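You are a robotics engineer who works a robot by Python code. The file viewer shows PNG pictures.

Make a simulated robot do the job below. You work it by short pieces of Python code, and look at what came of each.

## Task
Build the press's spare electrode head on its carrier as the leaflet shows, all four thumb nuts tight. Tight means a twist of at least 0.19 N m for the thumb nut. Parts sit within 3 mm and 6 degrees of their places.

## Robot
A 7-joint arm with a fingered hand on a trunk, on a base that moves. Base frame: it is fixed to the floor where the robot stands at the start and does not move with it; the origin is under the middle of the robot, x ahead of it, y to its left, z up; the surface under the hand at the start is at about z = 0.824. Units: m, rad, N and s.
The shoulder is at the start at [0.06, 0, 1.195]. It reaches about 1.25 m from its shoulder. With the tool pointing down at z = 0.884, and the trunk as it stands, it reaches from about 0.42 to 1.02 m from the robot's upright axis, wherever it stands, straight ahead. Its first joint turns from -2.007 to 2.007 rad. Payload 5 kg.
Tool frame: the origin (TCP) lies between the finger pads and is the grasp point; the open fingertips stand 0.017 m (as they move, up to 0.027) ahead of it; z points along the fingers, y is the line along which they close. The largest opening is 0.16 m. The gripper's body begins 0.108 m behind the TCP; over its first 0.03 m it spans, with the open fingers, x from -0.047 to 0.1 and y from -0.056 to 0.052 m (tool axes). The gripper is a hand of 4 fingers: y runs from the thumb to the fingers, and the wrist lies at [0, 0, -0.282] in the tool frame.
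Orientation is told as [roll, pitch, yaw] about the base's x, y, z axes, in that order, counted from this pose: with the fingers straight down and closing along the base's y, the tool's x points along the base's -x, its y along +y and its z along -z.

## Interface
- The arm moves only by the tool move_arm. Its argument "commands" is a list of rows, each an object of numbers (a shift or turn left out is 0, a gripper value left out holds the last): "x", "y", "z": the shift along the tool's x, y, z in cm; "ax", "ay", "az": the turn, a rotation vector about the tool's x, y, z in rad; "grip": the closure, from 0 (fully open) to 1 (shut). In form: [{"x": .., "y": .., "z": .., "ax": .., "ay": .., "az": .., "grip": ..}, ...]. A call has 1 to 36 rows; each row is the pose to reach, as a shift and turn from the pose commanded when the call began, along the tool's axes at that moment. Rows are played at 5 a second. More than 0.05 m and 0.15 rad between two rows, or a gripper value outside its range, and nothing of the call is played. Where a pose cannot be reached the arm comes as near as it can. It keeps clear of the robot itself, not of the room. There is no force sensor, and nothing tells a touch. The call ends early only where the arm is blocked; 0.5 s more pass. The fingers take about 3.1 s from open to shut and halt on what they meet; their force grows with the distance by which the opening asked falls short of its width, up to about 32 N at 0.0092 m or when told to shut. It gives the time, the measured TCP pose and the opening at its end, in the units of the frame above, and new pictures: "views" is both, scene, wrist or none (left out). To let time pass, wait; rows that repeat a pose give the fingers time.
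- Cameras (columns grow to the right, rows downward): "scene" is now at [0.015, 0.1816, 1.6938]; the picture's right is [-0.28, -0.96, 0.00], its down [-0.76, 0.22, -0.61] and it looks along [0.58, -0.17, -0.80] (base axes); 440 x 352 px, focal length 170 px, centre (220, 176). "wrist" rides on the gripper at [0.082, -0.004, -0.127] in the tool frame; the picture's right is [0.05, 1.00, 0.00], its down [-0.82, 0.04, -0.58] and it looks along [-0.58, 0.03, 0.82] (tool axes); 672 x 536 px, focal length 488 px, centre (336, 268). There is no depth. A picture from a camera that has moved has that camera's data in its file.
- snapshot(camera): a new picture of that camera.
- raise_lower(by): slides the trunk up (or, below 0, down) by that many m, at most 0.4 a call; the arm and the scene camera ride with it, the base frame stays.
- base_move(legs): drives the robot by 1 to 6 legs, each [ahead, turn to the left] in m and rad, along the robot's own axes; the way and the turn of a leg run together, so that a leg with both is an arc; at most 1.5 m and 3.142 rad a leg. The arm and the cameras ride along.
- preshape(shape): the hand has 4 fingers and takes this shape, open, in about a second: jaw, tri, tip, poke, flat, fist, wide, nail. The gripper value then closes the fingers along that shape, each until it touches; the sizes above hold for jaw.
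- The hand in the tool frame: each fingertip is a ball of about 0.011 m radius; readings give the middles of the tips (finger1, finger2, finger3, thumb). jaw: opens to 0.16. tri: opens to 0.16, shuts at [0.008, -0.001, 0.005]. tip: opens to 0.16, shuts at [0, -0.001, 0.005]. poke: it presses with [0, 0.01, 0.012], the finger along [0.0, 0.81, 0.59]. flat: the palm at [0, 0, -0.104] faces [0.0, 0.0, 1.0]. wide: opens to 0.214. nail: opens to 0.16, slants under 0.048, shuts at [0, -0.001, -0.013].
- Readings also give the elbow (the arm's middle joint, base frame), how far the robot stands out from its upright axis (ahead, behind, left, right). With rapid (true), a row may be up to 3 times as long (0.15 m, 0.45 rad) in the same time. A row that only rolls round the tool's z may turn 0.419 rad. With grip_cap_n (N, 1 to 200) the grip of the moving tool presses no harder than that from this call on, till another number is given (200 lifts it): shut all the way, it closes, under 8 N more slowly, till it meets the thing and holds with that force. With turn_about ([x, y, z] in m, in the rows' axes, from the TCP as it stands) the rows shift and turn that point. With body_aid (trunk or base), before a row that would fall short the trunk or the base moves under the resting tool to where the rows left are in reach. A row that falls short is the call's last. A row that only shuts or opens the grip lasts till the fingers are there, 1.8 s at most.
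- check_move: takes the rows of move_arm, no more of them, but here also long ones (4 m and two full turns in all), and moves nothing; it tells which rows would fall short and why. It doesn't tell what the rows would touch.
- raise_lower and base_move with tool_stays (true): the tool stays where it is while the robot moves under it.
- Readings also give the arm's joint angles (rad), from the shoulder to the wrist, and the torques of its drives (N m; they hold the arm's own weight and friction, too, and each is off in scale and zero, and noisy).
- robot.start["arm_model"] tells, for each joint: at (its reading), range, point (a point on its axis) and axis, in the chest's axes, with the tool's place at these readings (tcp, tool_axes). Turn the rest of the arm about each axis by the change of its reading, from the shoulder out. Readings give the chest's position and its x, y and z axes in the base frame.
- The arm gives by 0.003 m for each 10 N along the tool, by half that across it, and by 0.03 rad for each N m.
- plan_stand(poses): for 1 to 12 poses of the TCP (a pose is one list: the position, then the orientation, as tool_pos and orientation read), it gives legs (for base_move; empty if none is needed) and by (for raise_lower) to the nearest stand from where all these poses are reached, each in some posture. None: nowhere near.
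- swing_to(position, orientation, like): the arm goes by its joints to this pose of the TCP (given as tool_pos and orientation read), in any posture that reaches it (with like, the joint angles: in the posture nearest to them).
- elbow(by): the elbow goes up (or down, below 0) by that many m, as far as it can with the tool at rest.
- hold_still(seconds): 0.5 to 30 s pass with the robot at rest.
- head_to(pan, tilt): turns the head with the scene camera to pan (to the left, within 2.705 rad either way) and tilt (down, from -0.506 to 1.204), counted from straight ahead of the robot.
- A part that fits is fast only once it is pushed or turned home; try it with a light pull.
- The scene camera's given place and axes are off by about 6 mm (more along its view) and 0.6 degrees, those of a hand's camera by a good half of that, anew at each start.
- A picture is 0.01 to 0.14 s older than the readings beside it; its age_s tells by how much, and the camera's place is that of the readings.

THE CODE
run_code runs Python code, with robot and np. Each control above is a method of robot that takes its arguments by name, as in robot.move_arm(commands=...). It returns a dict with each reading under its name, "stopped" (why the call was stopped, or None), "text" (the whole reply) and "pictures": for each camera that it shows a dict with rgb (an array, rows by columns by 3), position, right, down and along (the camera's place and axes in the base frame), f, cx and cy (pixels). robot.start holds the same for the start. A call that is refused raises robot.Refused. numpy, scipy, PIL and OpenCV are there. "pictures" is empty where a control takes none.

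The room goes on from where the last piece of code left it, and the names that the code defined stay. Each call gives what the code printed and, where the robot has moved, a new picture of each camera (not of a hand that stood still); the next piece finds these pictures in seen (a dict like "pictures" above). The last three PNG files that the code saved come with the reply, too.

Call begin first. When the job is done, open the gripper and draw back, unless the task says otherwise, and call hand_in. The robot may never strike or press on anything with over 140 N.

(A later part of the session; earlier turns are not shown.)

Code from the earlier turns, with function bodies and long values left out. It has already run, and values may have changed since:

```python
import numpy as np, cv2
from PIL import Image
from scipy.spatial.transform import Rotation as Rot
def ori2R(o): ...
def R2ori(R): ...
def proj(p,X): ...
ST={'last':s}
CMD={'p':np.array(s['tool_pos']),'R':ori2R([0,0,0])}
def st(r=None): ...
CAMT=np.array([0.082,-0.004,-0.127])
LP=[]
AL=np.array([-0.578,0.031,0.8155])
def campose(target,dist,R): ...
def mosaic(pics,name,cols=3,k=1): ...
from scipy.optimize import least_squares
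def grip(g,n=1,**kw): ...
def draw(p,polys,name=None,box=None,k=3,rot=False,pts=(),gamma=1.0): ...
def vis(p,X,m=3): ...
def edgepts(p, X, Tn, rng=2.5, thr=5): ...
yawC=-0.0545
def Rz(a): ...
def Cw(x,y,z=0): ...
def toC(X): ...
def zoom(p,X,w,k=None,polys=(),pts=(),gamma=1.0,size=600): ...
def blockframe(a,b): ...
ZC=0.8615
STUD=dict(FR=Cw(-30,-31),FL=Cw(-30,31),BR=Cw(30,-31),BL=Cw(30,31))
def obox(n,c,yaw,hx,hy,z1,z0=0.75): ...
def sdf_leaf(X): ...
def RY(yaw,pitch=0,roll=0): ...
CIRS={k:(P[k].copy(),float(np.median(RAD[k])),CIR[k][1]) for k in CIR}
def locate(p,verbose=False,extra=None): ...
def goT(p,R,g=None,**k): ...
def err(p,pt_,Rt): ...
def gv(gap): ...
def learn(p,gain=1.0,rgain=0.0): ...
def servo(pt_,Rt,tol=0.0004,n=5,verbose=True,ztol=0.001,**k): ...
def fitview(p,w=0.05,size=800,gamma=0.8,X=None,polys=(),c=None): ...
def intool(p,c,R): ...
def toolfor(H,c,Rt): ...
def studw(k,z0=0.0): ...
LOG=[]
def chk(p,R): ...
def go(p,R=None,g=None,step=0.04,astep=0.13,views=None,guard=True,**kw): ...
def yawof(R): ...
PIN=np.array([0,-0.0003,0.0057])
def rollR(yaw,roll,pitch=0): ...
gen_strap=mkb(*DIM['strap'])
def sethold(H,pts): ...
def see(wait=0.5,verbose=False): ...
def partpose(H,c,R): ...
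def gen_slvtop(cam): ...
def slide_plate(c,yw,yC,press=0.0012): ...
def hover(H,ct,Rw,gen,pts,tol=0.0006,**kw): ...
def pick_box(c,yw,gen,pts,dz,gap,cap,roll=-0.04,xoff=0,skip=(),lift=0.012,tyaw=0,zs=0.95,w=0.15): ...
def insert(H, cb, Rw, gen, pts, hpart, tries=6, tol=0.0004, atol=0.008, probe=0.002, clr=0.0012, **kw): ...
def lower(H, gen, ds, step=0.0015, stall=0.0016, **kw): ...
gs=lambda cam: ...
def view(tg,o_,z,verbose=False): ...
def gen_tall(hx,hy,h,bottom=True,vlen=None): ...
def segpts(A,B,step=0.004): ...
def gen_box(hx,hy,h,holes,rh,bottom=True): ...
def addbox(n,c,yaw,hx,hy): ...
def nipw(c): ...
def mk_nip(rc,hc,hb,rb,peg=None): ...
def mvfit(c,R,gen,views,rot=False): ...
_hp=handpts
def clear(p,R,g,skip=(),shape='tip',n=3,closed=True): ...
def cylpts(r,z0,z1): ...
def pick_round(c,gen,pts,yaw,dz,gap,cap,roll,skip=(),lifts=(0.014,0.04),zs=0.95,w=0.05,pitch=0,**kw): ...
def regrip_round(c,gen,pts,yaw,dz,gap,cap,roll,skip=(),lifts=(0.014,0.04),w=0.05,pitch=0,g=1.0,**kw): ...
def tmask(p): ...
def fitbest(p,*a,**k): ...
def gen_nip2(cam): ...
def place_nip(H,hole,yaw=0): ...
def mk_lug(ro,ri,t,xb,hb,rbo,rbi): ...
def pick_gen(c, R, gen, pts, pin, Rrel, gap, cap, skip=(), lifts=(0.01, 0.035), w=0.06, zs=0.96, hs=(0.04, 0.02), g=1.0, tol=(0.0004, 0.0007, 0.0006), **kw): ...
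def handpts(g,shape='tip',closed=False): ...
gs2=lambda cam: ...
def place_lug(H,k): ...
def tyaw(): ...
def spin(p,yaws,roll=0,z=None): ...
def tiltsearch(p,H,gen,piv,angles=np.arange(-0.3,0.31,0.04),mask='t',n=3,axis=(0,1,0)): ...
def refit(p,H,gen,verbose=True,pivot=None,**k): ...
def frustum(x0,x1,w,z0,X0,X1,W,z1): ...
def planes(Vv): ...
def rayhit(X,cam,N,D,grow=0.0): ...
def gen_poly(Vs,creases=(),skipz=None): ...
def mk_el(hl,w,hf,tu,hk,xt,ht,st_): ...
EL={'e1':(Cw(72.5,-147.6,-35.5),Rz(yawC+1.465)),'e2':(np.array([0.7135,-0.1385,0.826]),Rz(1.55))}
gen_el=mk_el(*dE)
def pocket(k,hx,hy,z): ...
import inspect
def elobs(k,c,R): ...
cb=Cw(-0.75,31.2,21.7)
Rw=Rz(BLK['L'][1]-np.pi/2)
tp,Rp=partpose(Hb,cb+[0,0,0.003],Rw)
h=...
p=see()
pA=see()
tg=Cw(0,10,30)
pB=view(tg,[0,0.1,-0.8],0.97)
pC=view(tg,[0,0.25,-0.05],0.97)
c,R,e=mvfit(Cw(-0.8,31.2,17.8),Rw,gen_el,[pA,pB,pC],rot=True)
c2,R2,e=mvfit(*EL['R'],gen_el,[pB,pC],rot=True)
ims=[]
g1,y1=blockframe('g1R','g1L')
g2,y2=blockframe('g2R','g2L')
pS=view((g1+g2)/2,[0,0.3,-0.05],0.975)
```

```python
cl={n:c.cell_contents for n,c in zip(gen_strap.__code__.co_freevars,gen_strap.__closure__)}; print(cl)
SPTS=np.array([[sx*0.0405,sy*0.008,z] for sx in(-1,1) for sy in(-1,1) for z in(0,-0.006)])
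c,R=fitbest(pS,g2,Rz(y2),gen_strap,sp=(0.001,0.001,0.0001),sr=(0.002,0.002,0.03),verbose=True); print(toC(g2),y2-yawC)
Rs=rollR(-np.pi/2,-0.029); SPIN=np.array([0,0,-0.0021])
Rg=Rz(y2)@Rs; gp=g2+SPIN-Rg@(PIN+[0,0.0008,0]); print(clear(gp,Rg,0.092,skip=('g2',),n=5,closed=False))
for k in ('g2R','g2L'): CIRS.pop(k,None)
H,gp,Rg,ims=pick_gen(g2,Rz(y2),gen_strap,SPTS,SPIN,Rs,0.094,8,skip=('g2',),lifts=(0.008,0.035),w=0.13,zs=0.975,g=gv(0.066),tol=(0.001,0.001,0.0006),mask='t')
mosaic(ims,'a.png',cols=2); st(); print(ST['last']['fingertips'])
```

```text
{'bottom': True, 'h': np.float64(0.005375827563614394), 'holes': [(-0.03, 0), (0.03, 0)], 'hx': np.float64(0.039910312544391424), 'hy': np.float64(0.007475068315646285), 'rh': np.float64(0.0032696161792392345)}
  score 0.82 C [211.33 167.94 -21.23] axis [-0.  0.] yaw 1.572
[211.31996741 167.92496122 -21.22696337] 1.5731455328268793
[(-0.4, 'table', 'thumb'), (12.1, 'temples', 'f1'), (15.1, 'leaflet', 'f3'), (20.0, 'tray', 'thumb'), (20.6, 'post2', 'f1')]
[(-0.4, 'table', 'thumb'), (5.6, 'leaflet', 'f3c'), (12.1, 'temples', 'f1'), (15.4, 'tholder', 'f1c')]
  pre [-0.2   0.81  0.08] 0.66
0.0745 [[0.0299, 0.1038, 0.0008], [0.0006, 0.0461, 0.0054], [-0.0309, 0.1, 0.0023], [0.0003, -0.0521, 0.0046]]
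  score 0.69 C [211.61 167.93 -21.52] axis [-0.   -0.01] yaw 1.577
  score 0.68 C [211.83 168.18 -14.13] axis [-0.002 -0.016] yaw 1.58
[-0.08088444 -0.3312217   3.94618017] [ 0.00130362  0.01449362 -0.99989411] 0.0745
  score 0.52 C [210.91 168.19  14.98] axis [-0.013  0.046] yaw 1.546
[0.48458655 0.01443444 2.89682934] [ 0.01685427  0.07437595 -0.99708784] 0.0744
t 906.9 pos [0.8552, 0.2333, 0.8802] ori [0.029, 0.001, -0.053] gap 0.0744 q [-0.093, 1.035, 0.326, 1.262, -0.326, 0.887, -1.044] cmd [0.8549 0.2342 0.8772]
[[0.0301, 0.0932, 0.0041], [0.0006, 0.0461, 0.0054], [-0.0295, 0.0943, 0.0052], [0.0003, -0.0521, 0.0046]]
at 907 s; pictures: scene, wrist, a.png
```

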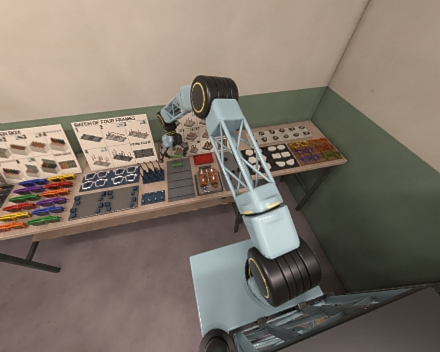

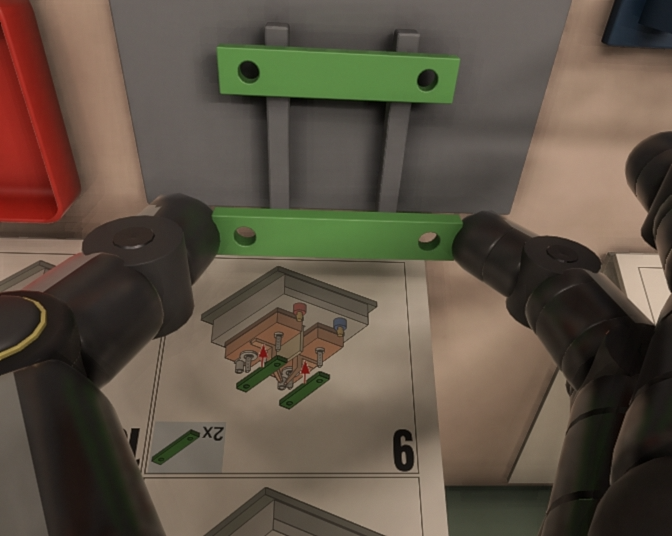

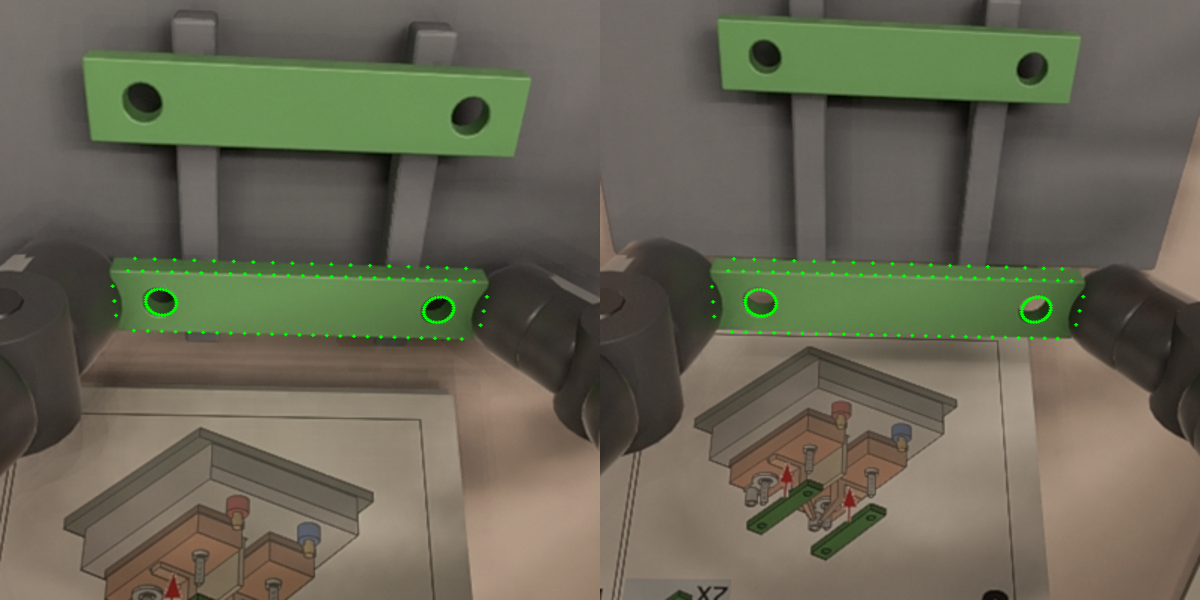

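```python
p=LOG[-2]; H=intool(p,*p['fit'][:2]); print(H[0]*1000,H[1][:,2]); sethold(H,SPTS); HS=H
go(np.r_[CMD['p'][:2]-[0.02,0.02],0.93],step=0.015); go(np.r_[CMD['p'][:2]-[0.03,0.03],0.975],step=0.02)
cb=(STUD['FR']+STUD['BR'])/2+[0,0,0.046]; Rw=Rz(yawC)
tp,Rp=partpose(H,cb+[0,0,0.0054-0.003],Rw); print(R2ori(Rp),toC(tp),clear(tp,Rp,0.0745,n=5),clear(tp,Rp,0.09,n=3))
tp,Rp=partpose(H,cb+[0,0,0.0054+0.03],Rw)
goT(np.r_[tp[:2],0.975],Rp,step=0.025,astep=0.1); goT(tp,Rp,step=0.015); p=see(); learn(p,1,1)
h,c,R=refit(p,H,gen_strap,mask='t',sp=(0.0005,)*3,sr=(0.03,0.01,0.01)); print(h[0]*1000,h[1][:,2])
mosaic([fitview(p,0.12,1200,polys=studw('FR')+studw('BR'))],'a.png',cols=1)
```

```text
[-0.08088444 -0.3312217   3.94618017] [ 0.00130362  0.01449362 -0.99989411]
Traceback (most recent call last):
  File "code97", line 3, in <module>
    go(np.r_[CMD['p'][:2]-[0.02,0.02],0.93],step=0.015); go(np.r_[CMD['p'][:2]-[0.03,0.03],0.975],step=0.02)
    ~~^^^^^^^^^^^^^^^^^^^^^^^^^^^^^^^^^^^^^^^^^^^^^^^^^
  File "code33", line 10, in go
    if d[k]<0.002: raise RuntimeError('path too near %s %.4f at %s'%(k,d[k],pp.round(3)))
                   ^^^^^^^^^^^^^^^^^^^^^^^^^^^^^^^^^^^^^^^^^^^^^^^^^^^^^^^^^^^^^^^^^^^^^^
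RuntimeError: path too near temples 0.0001 at [0.84  0.219 0.917]
at 907 s; pictures: none, as the robot has not moved
```

```python
go(np.r_[CMD['p'][:2]-[0.01,0.06],0.92],step=0.015); go(np.r_[CMD['p'][:2]-[0.03,0.06],0.975],step=0.02)
cb=(STUD['FR']+STUD['BR'])/2+[0,0,0.046]; Rw=Rz(yawC)
tp,Rp=partpose(H,cb+[0,0,0.0054-0.003],Rw); print(R2ori(Rp),toC(tp),clear(tp,Rp,0.0745,n=5),clear(tp,Rp,0.09,n=3))
tp,Rp=partpose(H,cb+[0,0,0.0054+0.03],Rw)
goT(np.r_[tp[:2],0.975],Rp,step=0.025,astep=0.1); goT(tp,Rp,step=0.015); p=see(); learn(p,1,1)
h,c,R=refit(p,H,gen_strap,mask='t',sp=(0.0005,)*3,sr=(0.03,0.01,0.01)); print(h[0]*1000,h[1][:,2])
mosaic([fitview(p,0.12,1200,polys=studw('FR')+studw('BR'))],'a.png',cols=1)
```

```text
[ 1.44941411e-02  1.30361677e-03 -1.63434830e+00] [  0.27466673 -30.9267489   52.35066837] [(-0.5, 'lugRb', 'finger'), (4.2, 'studBR', 'finger'), (4.5, 'studFR', 'thumb'), (12.6, 'lugR', 'finger'), (14.0, 'blR', 'thumb')] [(0.4, 'lugRb', 'finger'), (11.9, 'studBR', 'finger'), (12.2, 'studFR', 'thumb')]
  score 0.67 C [-4.000e-02 -2.858e+01  8.319e+01] axis [0.004 0.013] yaw 0.004
[-0.09655581 -0.37195344  3.9900142 ] [ 0.00866141  0.01526961 -0.9998459 ]
at 915 s; pictures: scene, wrist, a.png
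```

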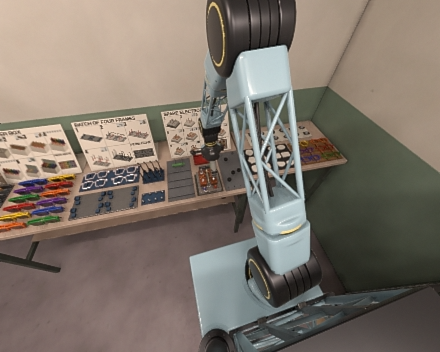

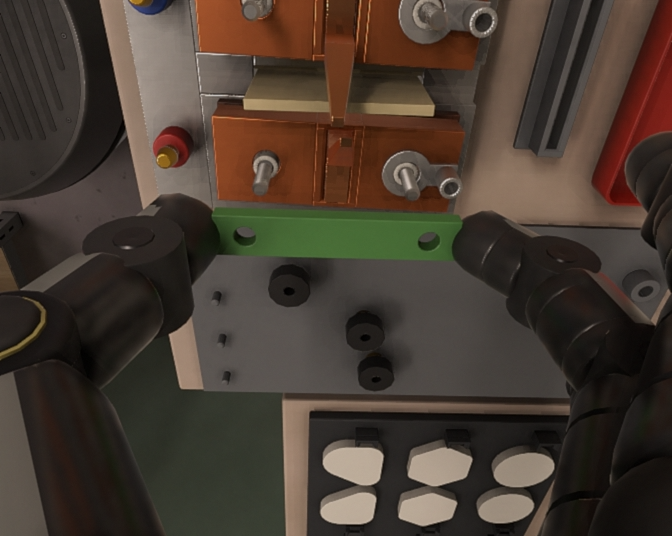

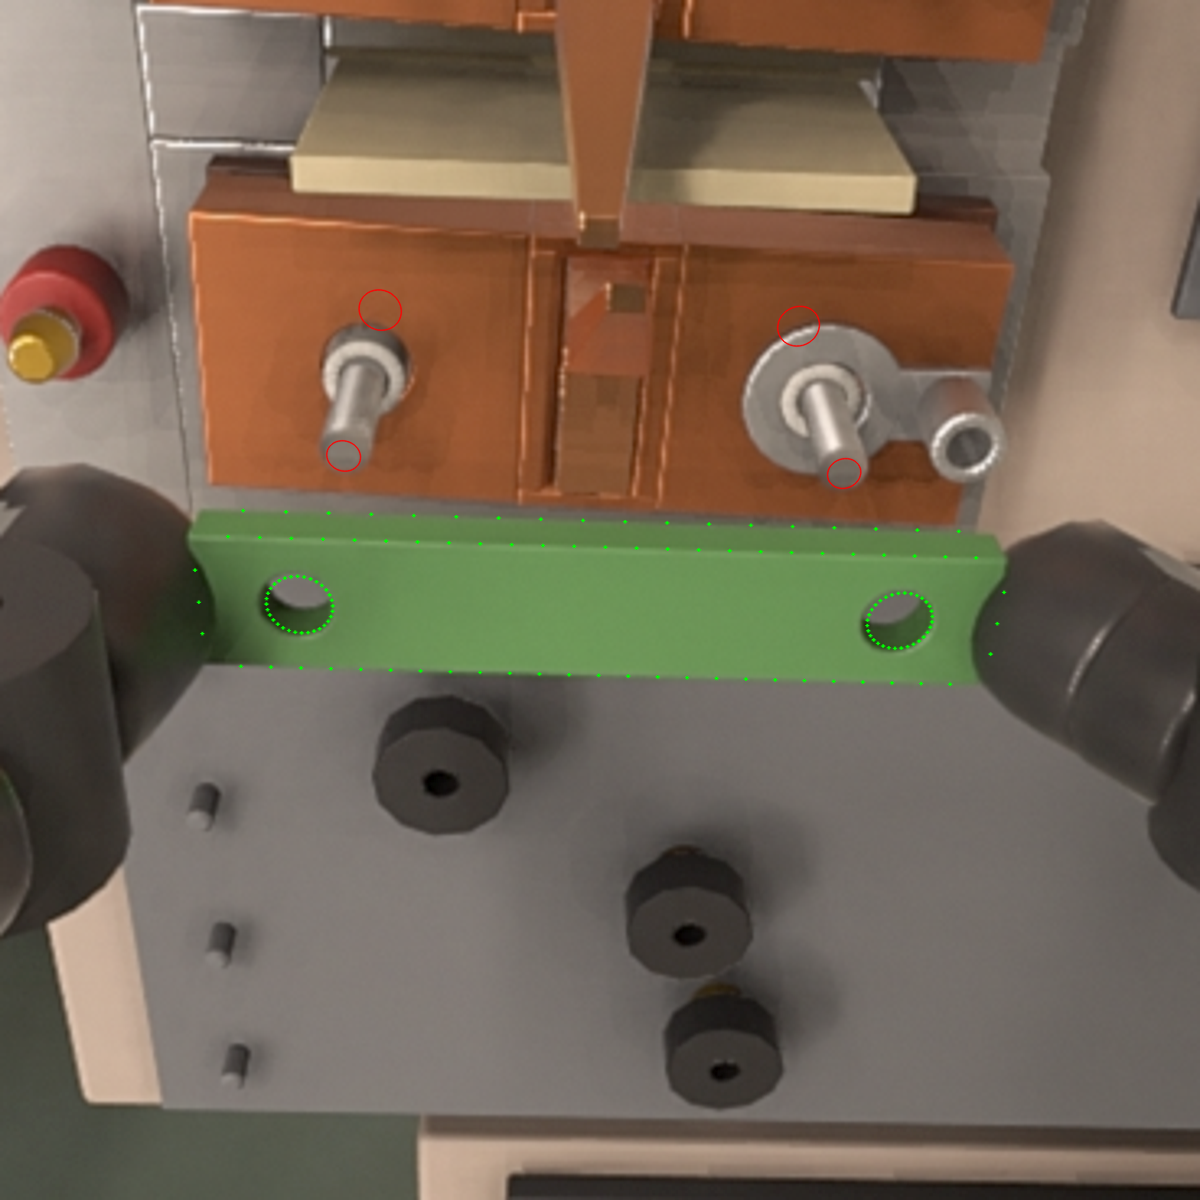

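```python
H=(h[0],H[1]); sethold(H,SPTS)
TIPS={k:CIRS[k] for k in ('tipFR','tipFL','tipBR','tipBL')}
KS=dict(mask='t',sp=(0.0005,)*3,sr=(0.03,0.01,0.01))
tp,Rp=partpose(H,cb+[0,0,0.0054+0.008],Rw); goT(tp,Rp,step=0.008); p=see(); learn(p,0.8,0.5); print(err(p,tp,Rp),p['sd'])
CIRS.pop('tipFR'); CIRS.pop('tipBR')
H,p,ok=insert(H,cb,Rw,gen_strap,SPTS,0.0054,tries=2,tol=0.0005,atol=0.008,probe=0.0025,clr=0.0015,**KS); print(ok,p['sd'])
mosaic([fitview(p,0.12,1200,polys=studw('FR')+studw('BR'))],'a.png',cols=1)
```

```text
(array([ 0.0002392 , -0.00122458, -0.00117368]), array([ 0.00331125,  0.00022212, -0.00616666])) [6.37364620e-05 6.56628507e-05 8.84370522e-05]
  aim [ 0.06 -0.14 -0.85] [-0.001  0.002 -0.006] 0.68
 probe 0 [-0.31  0.14 -1.7 ] [-0.018  0.002 -0.009] slip [-0.07  0.15  0.02]
True [6.04626843e-05 7.59941487e-05 8.69414614e-05]
at 919 s; pictures: scene, wrist, a.png
```

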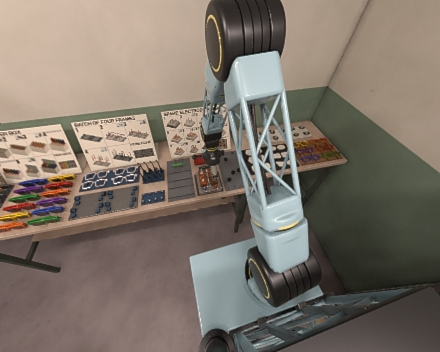

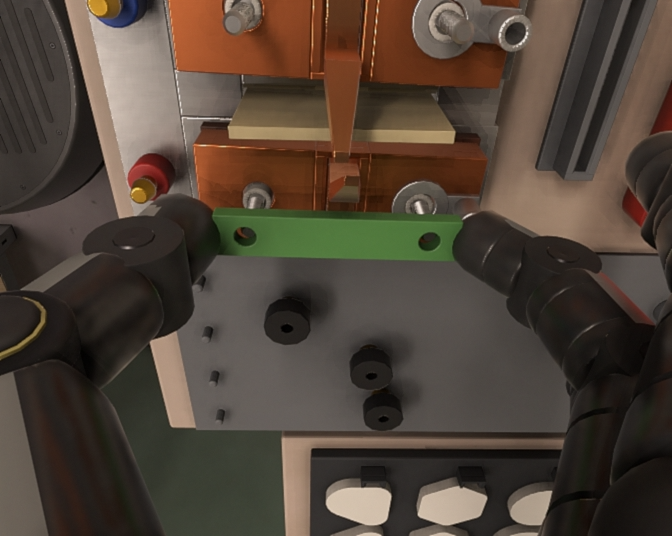

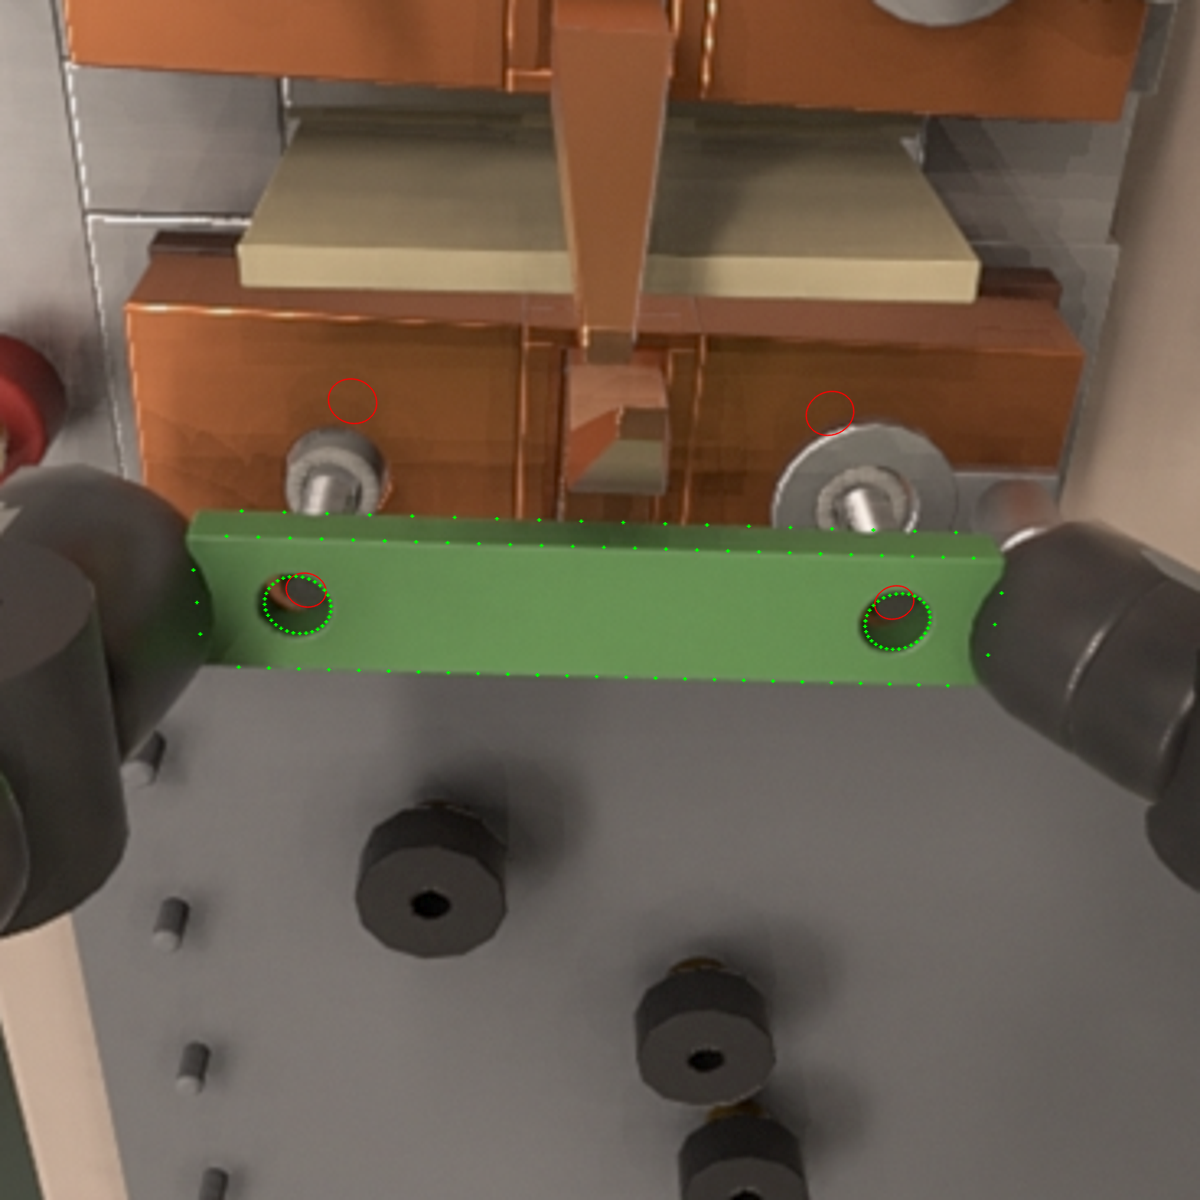

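```python
H,p,ok=lower(H,gen_strap,[0.0013],**KS)
grip(gv(0.088),3); sethold(None,None); p=see(1.0); print(p['gap'])
cs=Cw(0,-31,30.8)
c,R=fitbest(p,cs,Rw,gen_strap,mask='t',sp=(0.0005,0.0005,0.002),sr=(0.03,0.03,0.01),verbose=True)
mosaic([fitview(p,0.12,1200,polys=studw('FR')+studw('BR'))],'a.png',cols=1)
```

```text
down 1.3 C [ -0.2  -31.16  49.37] lag 0.96 tool lag 0.71 axis [-0.002  0.002] yaw -0.01 0.66
0.0896
  score 0.52 C [ -0.41 -31.    32.44] axis [-0.041  0.005] yaw -0.005
at 922 s; pictures: scene, wrist, a.png
```

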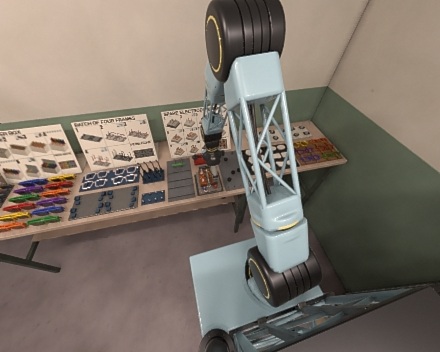

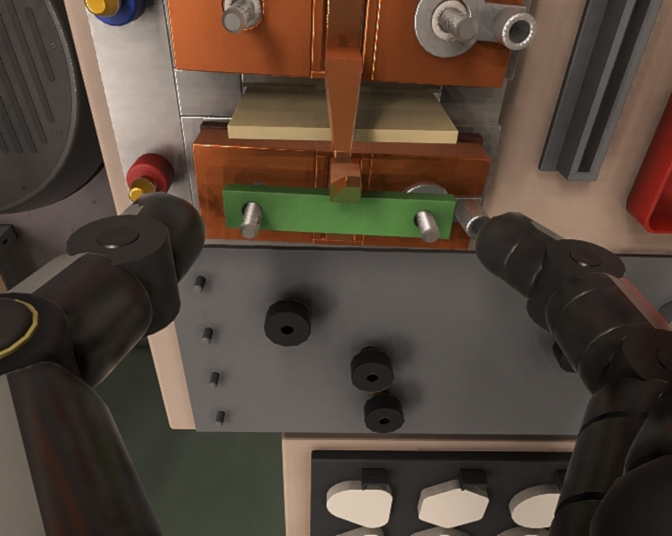

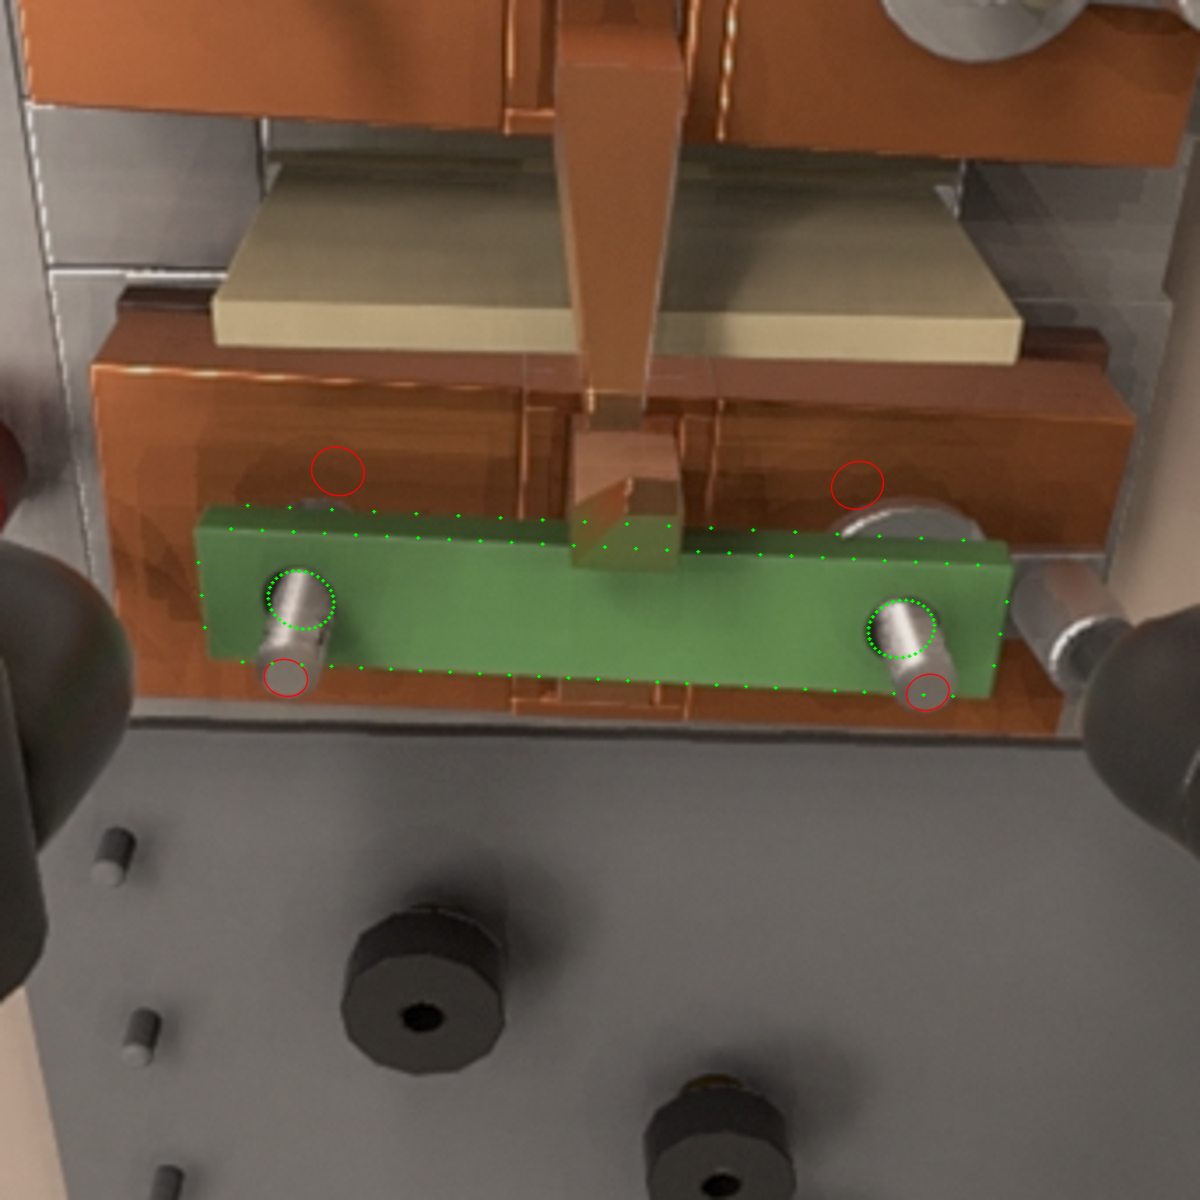

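```python
go(CMD['p']+[0,0,0.04],step=0.008); grip(gv(0.11),1); pA=see()
obox('strR',Cw(0,-31,0),yawC,0.04,0.0075,ZC+0.032)
tg=Cw(0,-31,30)
pB=view(tg,[0,0.25,-0.05],0.97)
pC=view(tg,[0,0.4,1.5],0.97)
def mvfit6(c,R,gen,views,sr=(0.1,0.1,0.1),rngs=(3,2,1.5)):
    x=np.zeros(6)
    for rng in rngs:
        M=[]
        for p in views:
            cc=c+x[:3]; RR=Rot.from_rotvec(x[3:]).as_matrix()@R; G=gen(RR.T@(p['position']-cc)); X=np.concatenate([g[0] for g in G.values()]);T=np.concatenate([g[1] for g in G.values()]); v=vis(p,cc+X@RR.T,4)
            if v.sum()<5: continue
            uv,n,gm,ok=edgepts(p,cc+X[v]@RR.T,T[v]@RR.T,rng,4); M.append((p,X[v][ok],uv[ok],n[ok]))
        f=lambda x: np.concatenate([((proj(p,c+x[:3]+X@(Rot.from_rotvec(x[3:]).as_matrix()@R).T)-uv)*n).sum(1) for p,X,uv,n in M]+[x[3:]/np.array(sr)*0.3])
        o=least_squares(f,x,loss='cauchy',f_scale=0.4,x_scale=[1e-3]*3+[0.03]*3); x=o.x
    return c+x[:3],Rot.from_rotvec(x[3:]).as_matrix()@R,np.median(np.abs(o.fun))
gen_strap0=gen_box(0.0399,0.00748,0.0054) if False else (lambda cam:{k:v for k,v in gen_strap(cam).items() if k[0]!='h'})
c,R,e=mvfit6(Cw(-0.3,-31,31.8),Rw,gen_strap0,[pA,pB,pC]); print(toC(c),R[:,2],yawof(R)-yawC,e)
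ims=[]
for q in (pA,pB,pC): q['fit']=(c,R,gen_strap0); ims.append(fitview(q,0.11,900))
mosaic(ims[1:],'a.png',cols=2)
```

```text
[ -0.6853136  -30.82085257  32.4676065 ] [-0.05194714  0.00621894  0.99863047] 0.0024946569102742497 0.17757558319323302
at 933 s; pictures: scene, wrist, a.png
```

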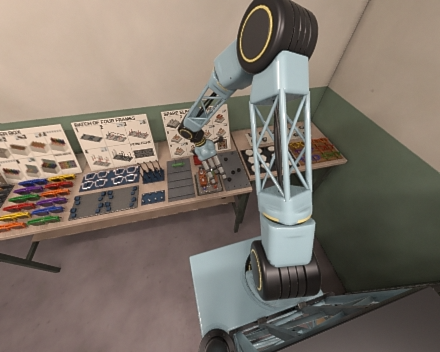

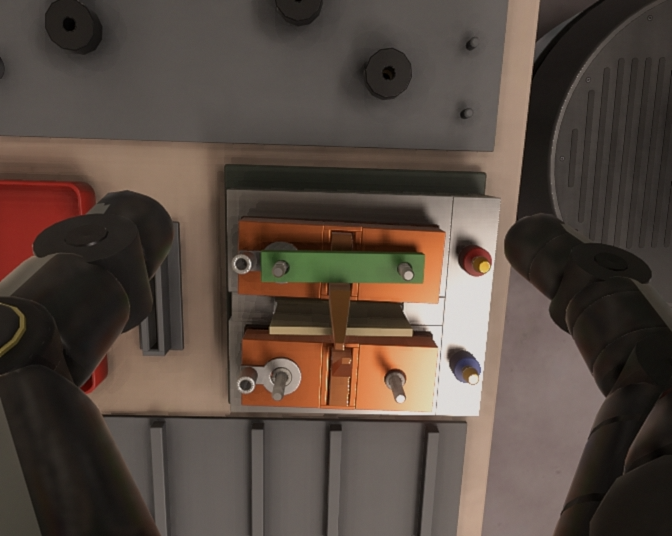

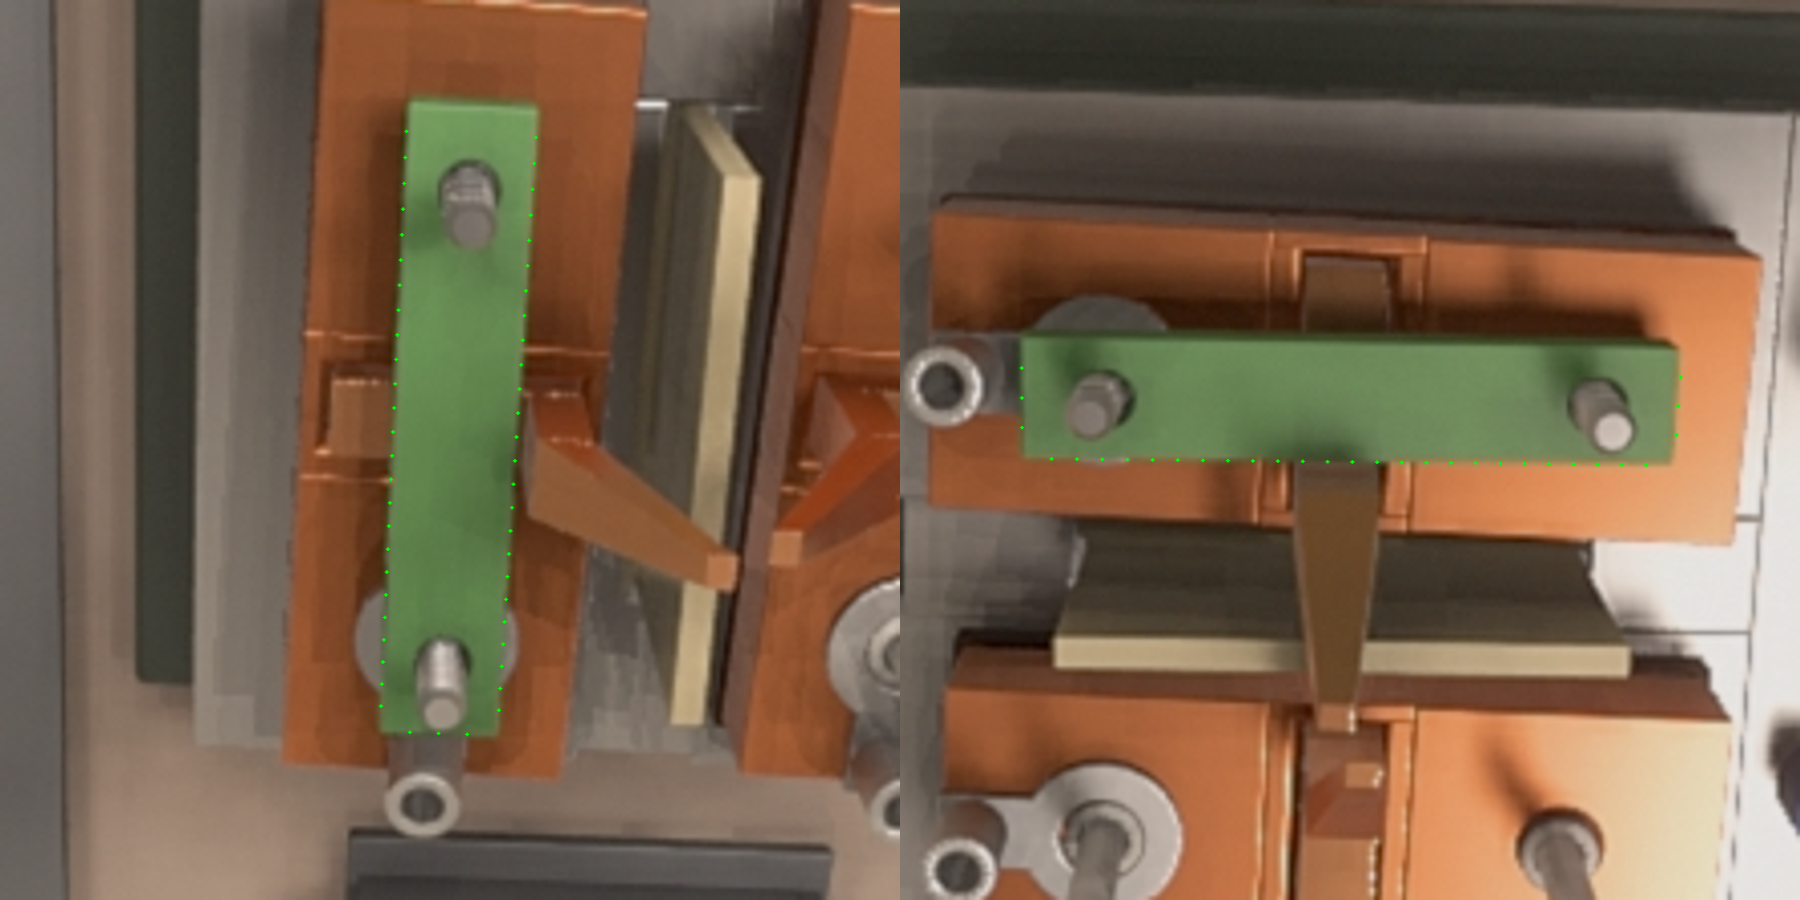

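```python
STR={'R':(c,R)}
def viewpose(tg,o_,z):
    R=ori2R(o_); al=R@AL; d=(z-tg[2]+(R@CAMT)[2])/(-al[2]); return campose(tg,d,R),R,d
tg=Cw(0,-38,26)
for pit,z in((-0.5,0.92),(-0.65,0.905),(-0.75,0.895)):
    t,R_,d=viewpose(tg,[0,pit,1.52],z); print(pit,toC(t),d,clear(t,R_,0.11,n=3,closed=False),chk(t,R_)[:200])
```

```text
-0.5 [   3.69825918 -119.45100031   58.5       ] 0.23859892320836612 [(62.9, 'n1', 'finger'), (63.3, 'carrier', 'finger'), (64.2, 'pegsl1', 'finger')] every row is in reach
fingertips at the last pose, as now bent (base frame): [[0.505, -0.069, 0.92], [0.567, -0.036, 0.916], [0.508, -0.016, 0.949], [0.699, -0.043, 0.917]]
-0.65 [   3.42899882 -115.55459028   43.5       ] 0.2303786806754629 [(49.6, 'pegsl1', 'finger'), (50.0, 'carrier', 'finger'), (50.5, 'n1', 'finger')] every row is in reach
fingertips at the last pose, as now bent (base frame): [[0.505, -0.064, 0.9], [0.567, -0.031, 0.901], [0.507, -0.017, 0.936], [0.699, -0.038, 0.902]]
-0.75 [   3.06356922 -106.44298239   33.5       ] 0.21967930148339979 [(36.5, 'carrier', 'finger'), (40.5, 'pegsl1', 'finger'), (44.3, 'blR', 'thumb')] every row is in reach
fingertips at the last pose, as now bent (base frame): [[0.505, -0.055, 0.887], [0.567, -0.021, 0.892], [0.507, -0.011, 0.928], [0.699, -0.029, 0.893]]
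at 933 s; pictures: scene, wrist
```

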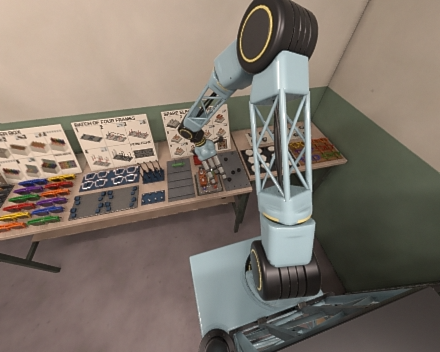

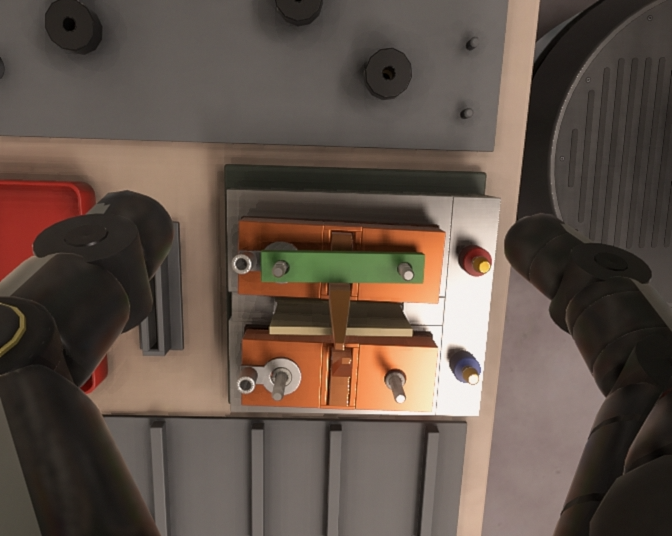

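```python
R_=ori2R([0,-0.7,1.52]); t=Cw(3,-80,36); print(clear(t,R_,0.11,n=3,closed=False))
go(np.r_[t[:2]-[0,0.02],0.97],R_,step=0.03,astep=0.12); go(t,R_,step=0.015); pL=see()
pL['fit']=(STR['R'][0],STR['R'][1],gen_strap0)
mosaic([zoom(pL,Cw(0,-38,27),0.11,size=1500,gamma=0.8)[0][400:1100]],'a.png',cols=1)
mosaic([fitview(pL,0.11,1500)[400:1100]],'b.png',cols=1)
```

```text
[(21.2, 'blR', 'finger'), (22.4, 'carrier', 'finger'), (26.2, 'plR', 'finger')]
at 937 s; pictures: scene, wrist, a.png, b.png
```

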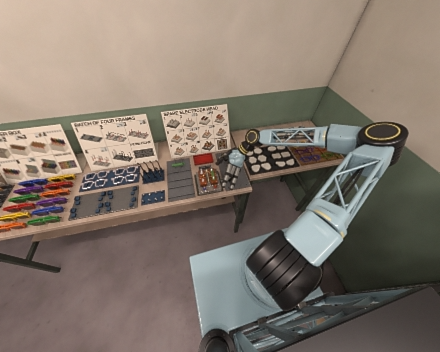

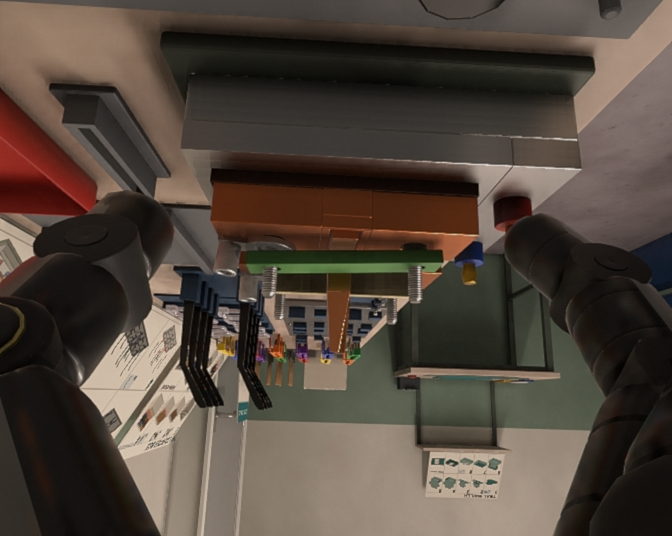

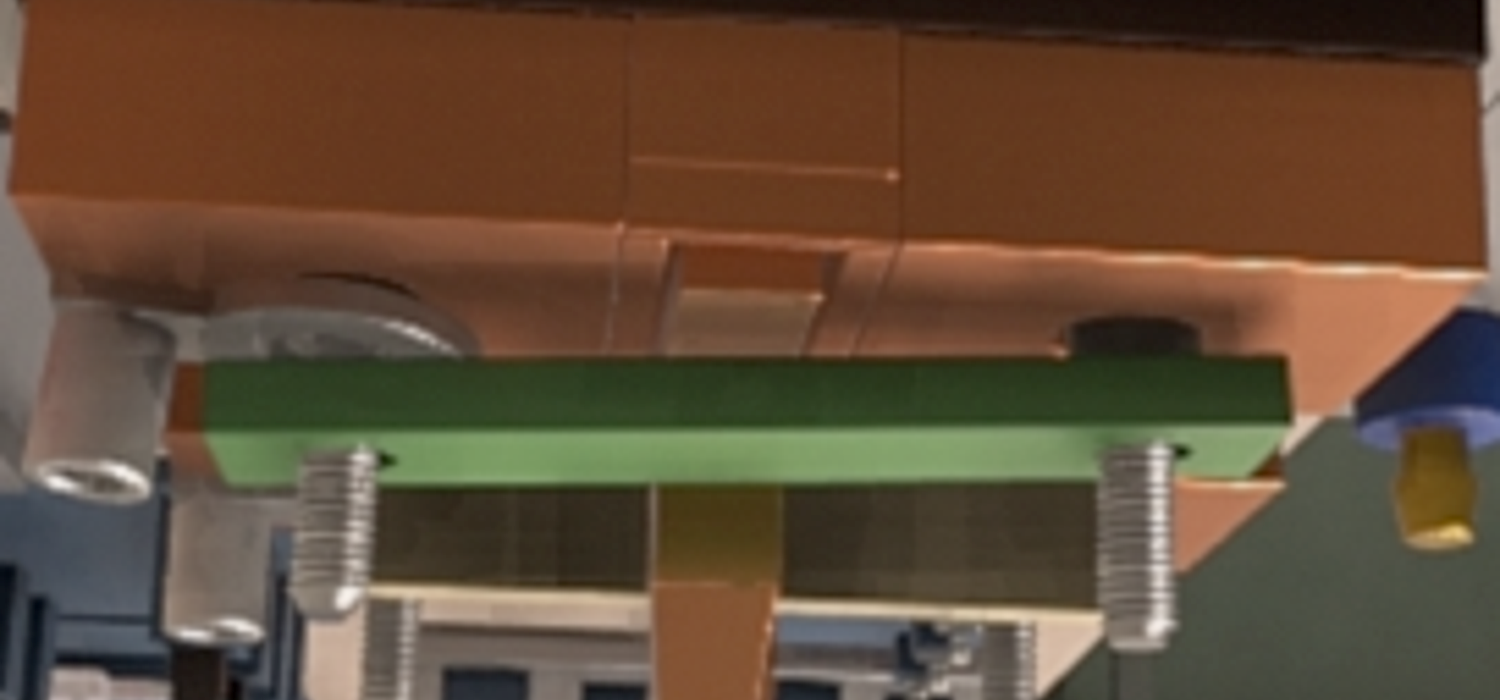

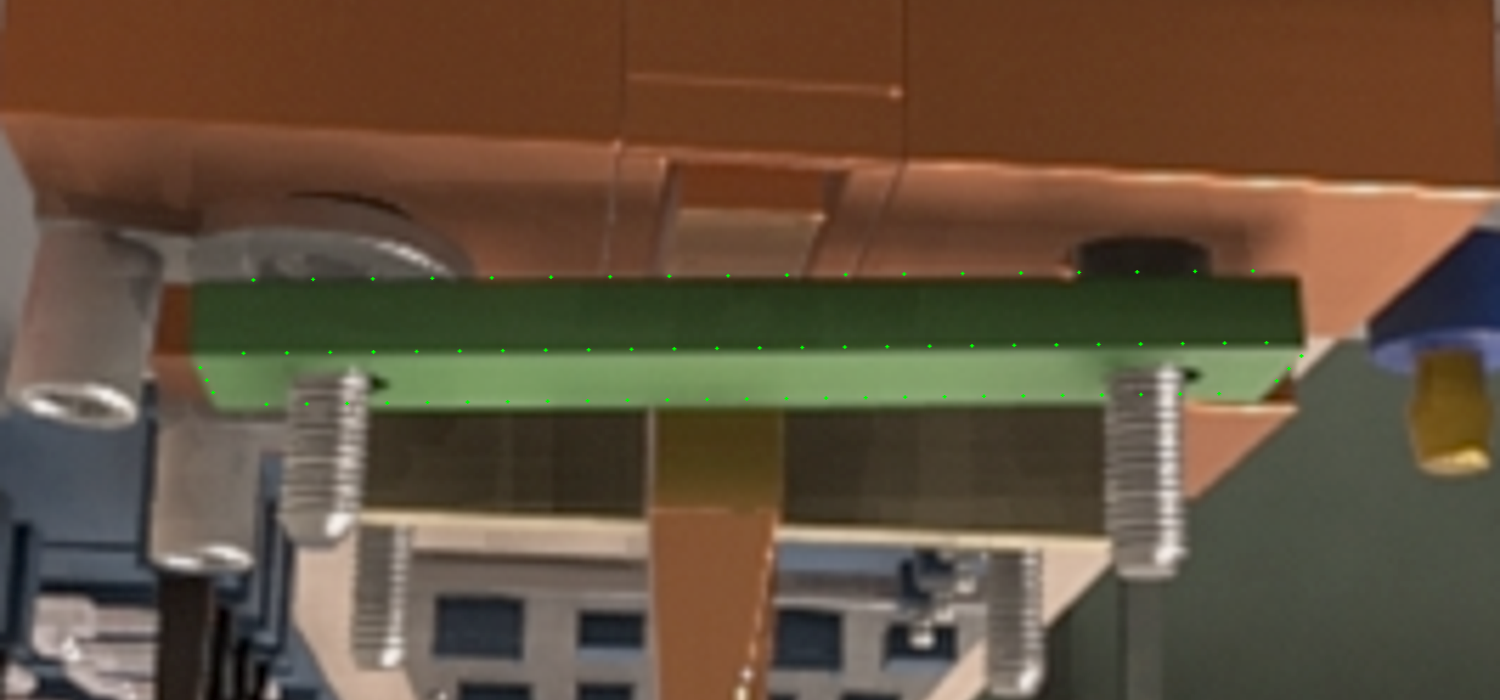

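```python
print(ST['last']['elbow'])
go(np.r_[CMD['p'][:2]-[0,0.02],0.975],step=0.02); go(np.r_[Cw(10,-60,0)[:2],0.975],RY(1.0),step=0.03,astep=0.12); go(CMD['p'],RY(0.0),g=gv(0.02)); st(); print(ST['last']['elbow'])
# finger ball on the strap at (x,y); thumb outside
def presspose(x,y,ztop,yaw,gap=0.02,roll=0.0):
    R=rollR(yawC+yaw,roll); return Cw(x,y,ztop+11)-R@[0,gap/2+0.0105,0.006],R
for x,y,yaw in((16,-36,0),(16,-36,-0.3),(15,-35,-0.3),(15,-36,-0.5),(14,-34,-0.4)):
    t,R_=presspose(x,y,30.5,yaw); print(x,y,yaw,clear(t,R_,0.02,skip=('strR',),n=4,closed=False))
```

```text
[0.2827, -0.4345, 1.3015]
t 942.9 pos [0.6409, 0.017, 0.9764] ori [0.001, -0.001, 0.0] gap 0.0257 q [0.515, 0.613, 0.682, 2.021, -0.59, 0.709, -1.028] cmd [0.6413 0.018  0.975 ]
[0.3463, -0.1314, 1.5854]
16 -36 0 [(-0.4, 'studBR', 'finger'), (-0.0, 'elR1', 'finger'), (0.3, 'elR2', 'finger'), (0.7, 'elR0', 'finger')]
16 -36 -0.3 [(-2.0, 'studBR', 'finger'), (3.6, 'elR0', 'finger'), (4.3, 'elRu', 'finger'), (4.6, 'elR1', 'finger')]
15 -35 -0.3 [(-1.0, 'studBR', 'finger'), (2.3, 'elR0', 'finger'), (3.0, 'elRu', 'finger'), (3.3, 'elR1', 'finger')]
15 -36 -0.5 [(-2.5, 'studBR', 'finger'), (4.5, 'elRu', 'finger'), (4.6, 'elR0', 'finger'), (6.4, 'elR1', 'finger')]
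14 -34 -0.4 [(-0.4, 'studBR', 'finger'), (1.9, 'elR0', 'finger'), (2.2, 'elRu', 'finger'), (3.3, 'elR1', 'finger')]
at 943 s; pictures: scene, wrist
```

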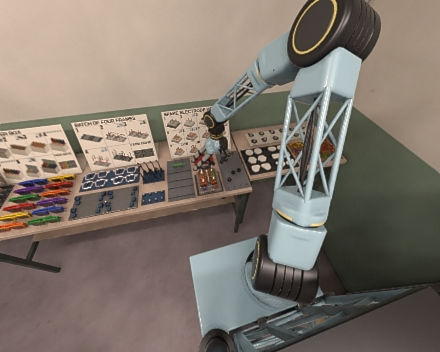

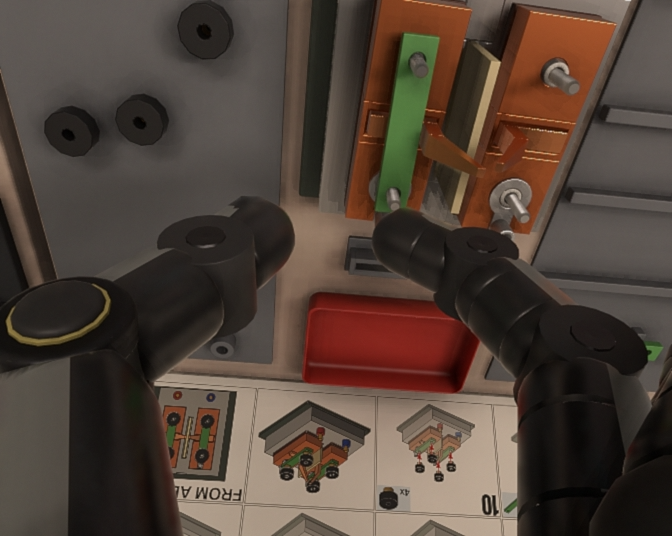

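```python
t,R_=presspose(14.5,-34.5,31.5,-np.pi,gap=0.09); print(clear(t,R_,0.09,skip=('strR',),n=4,closed=False))
go(CMD['p'],RY(-1.6),g=gv(0.09)); goT(np.r_[t[:2],0.975],R_)
goT(t+[0,0,0.03],R_,step=0.015); p=see(); learn(p,1,1); print(p['tips'][1],p['gap'])
p=servo(t+[0,0,0.006],R_,step=0.006,tol=0.0006,n=3); print('finger',toC(p['pt']+p['Rt']@p['tips'][1]))
cS,RS=STR['R']; ims=[]
c,R=fitbest(p,cS,RS,gen_strap0,mask='t',sp=(0.0004,0.0004,0.002),sr=(0.02,0.05,0.005),verbose=True); ims.append(fitview(p,0.11,640))
for d in (0.002,0.0):
    goT(t+[0,0,d],R_,step=0.0015); p=see(); print('finger',toC(p['pt']+p['Rt']@p['tips'][1]).round(2),p['tips'][1],(err(p,t+[0,0,d],R_)[0]*1000).round(2))
    c,R=fitbest(p,c,R,gen_strap0,mask='t',sp=(0.0004,0.0004,0.002),sr=(0.02,0.05,0.005),verbose=True); ims.append(fitview(p,0.11,640))
mosaic(ims,'a.png',cols=3)
```

```text
[(1.9, 'studBR', 'finger'), (4.4, 'elRu', 'finger'), (6.5, 'elR0', 'finger'), (7.7, 'lugR', 'finger')]
[-0.0002  0.0552  0.006 ] 0.0897
 servo 0 [-1.39  0.1   1.03] [-2.4 -0.1 -2.6] sd [0.08 0.04 0.11]
 servo 1 [ 0.18 -0.07 -0.03] [-2.7 -1.2 -1.9] sd [0.08 0.03 0.11]
finger [ 14.38896077 -34.27691287  48.61223867]
  score 0.9 C [ -0.68 -30.79  32.31] axis [-0.057  0.006] yaw 0.004
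finger [ 15.09 -34.03  44.76] [-0.0002  0.0552  0.006 ] [0.86 0.14 0.13]
  score 0.64 C [ -0.43 -30.31  32.25] axis [ 0.023 -0.   ] yaw -0.006
finger [ 15.32 -33.89  42.84] [-0.0002  0.0552  0.006 ] [1.11 0.28 0.13]
  score 0.75 C [ -0.32 -30.46  32.53] axis [ 0.021 -0.002] yaw -0.006
at 956 s; pictures: scene, wrist, a.png
```

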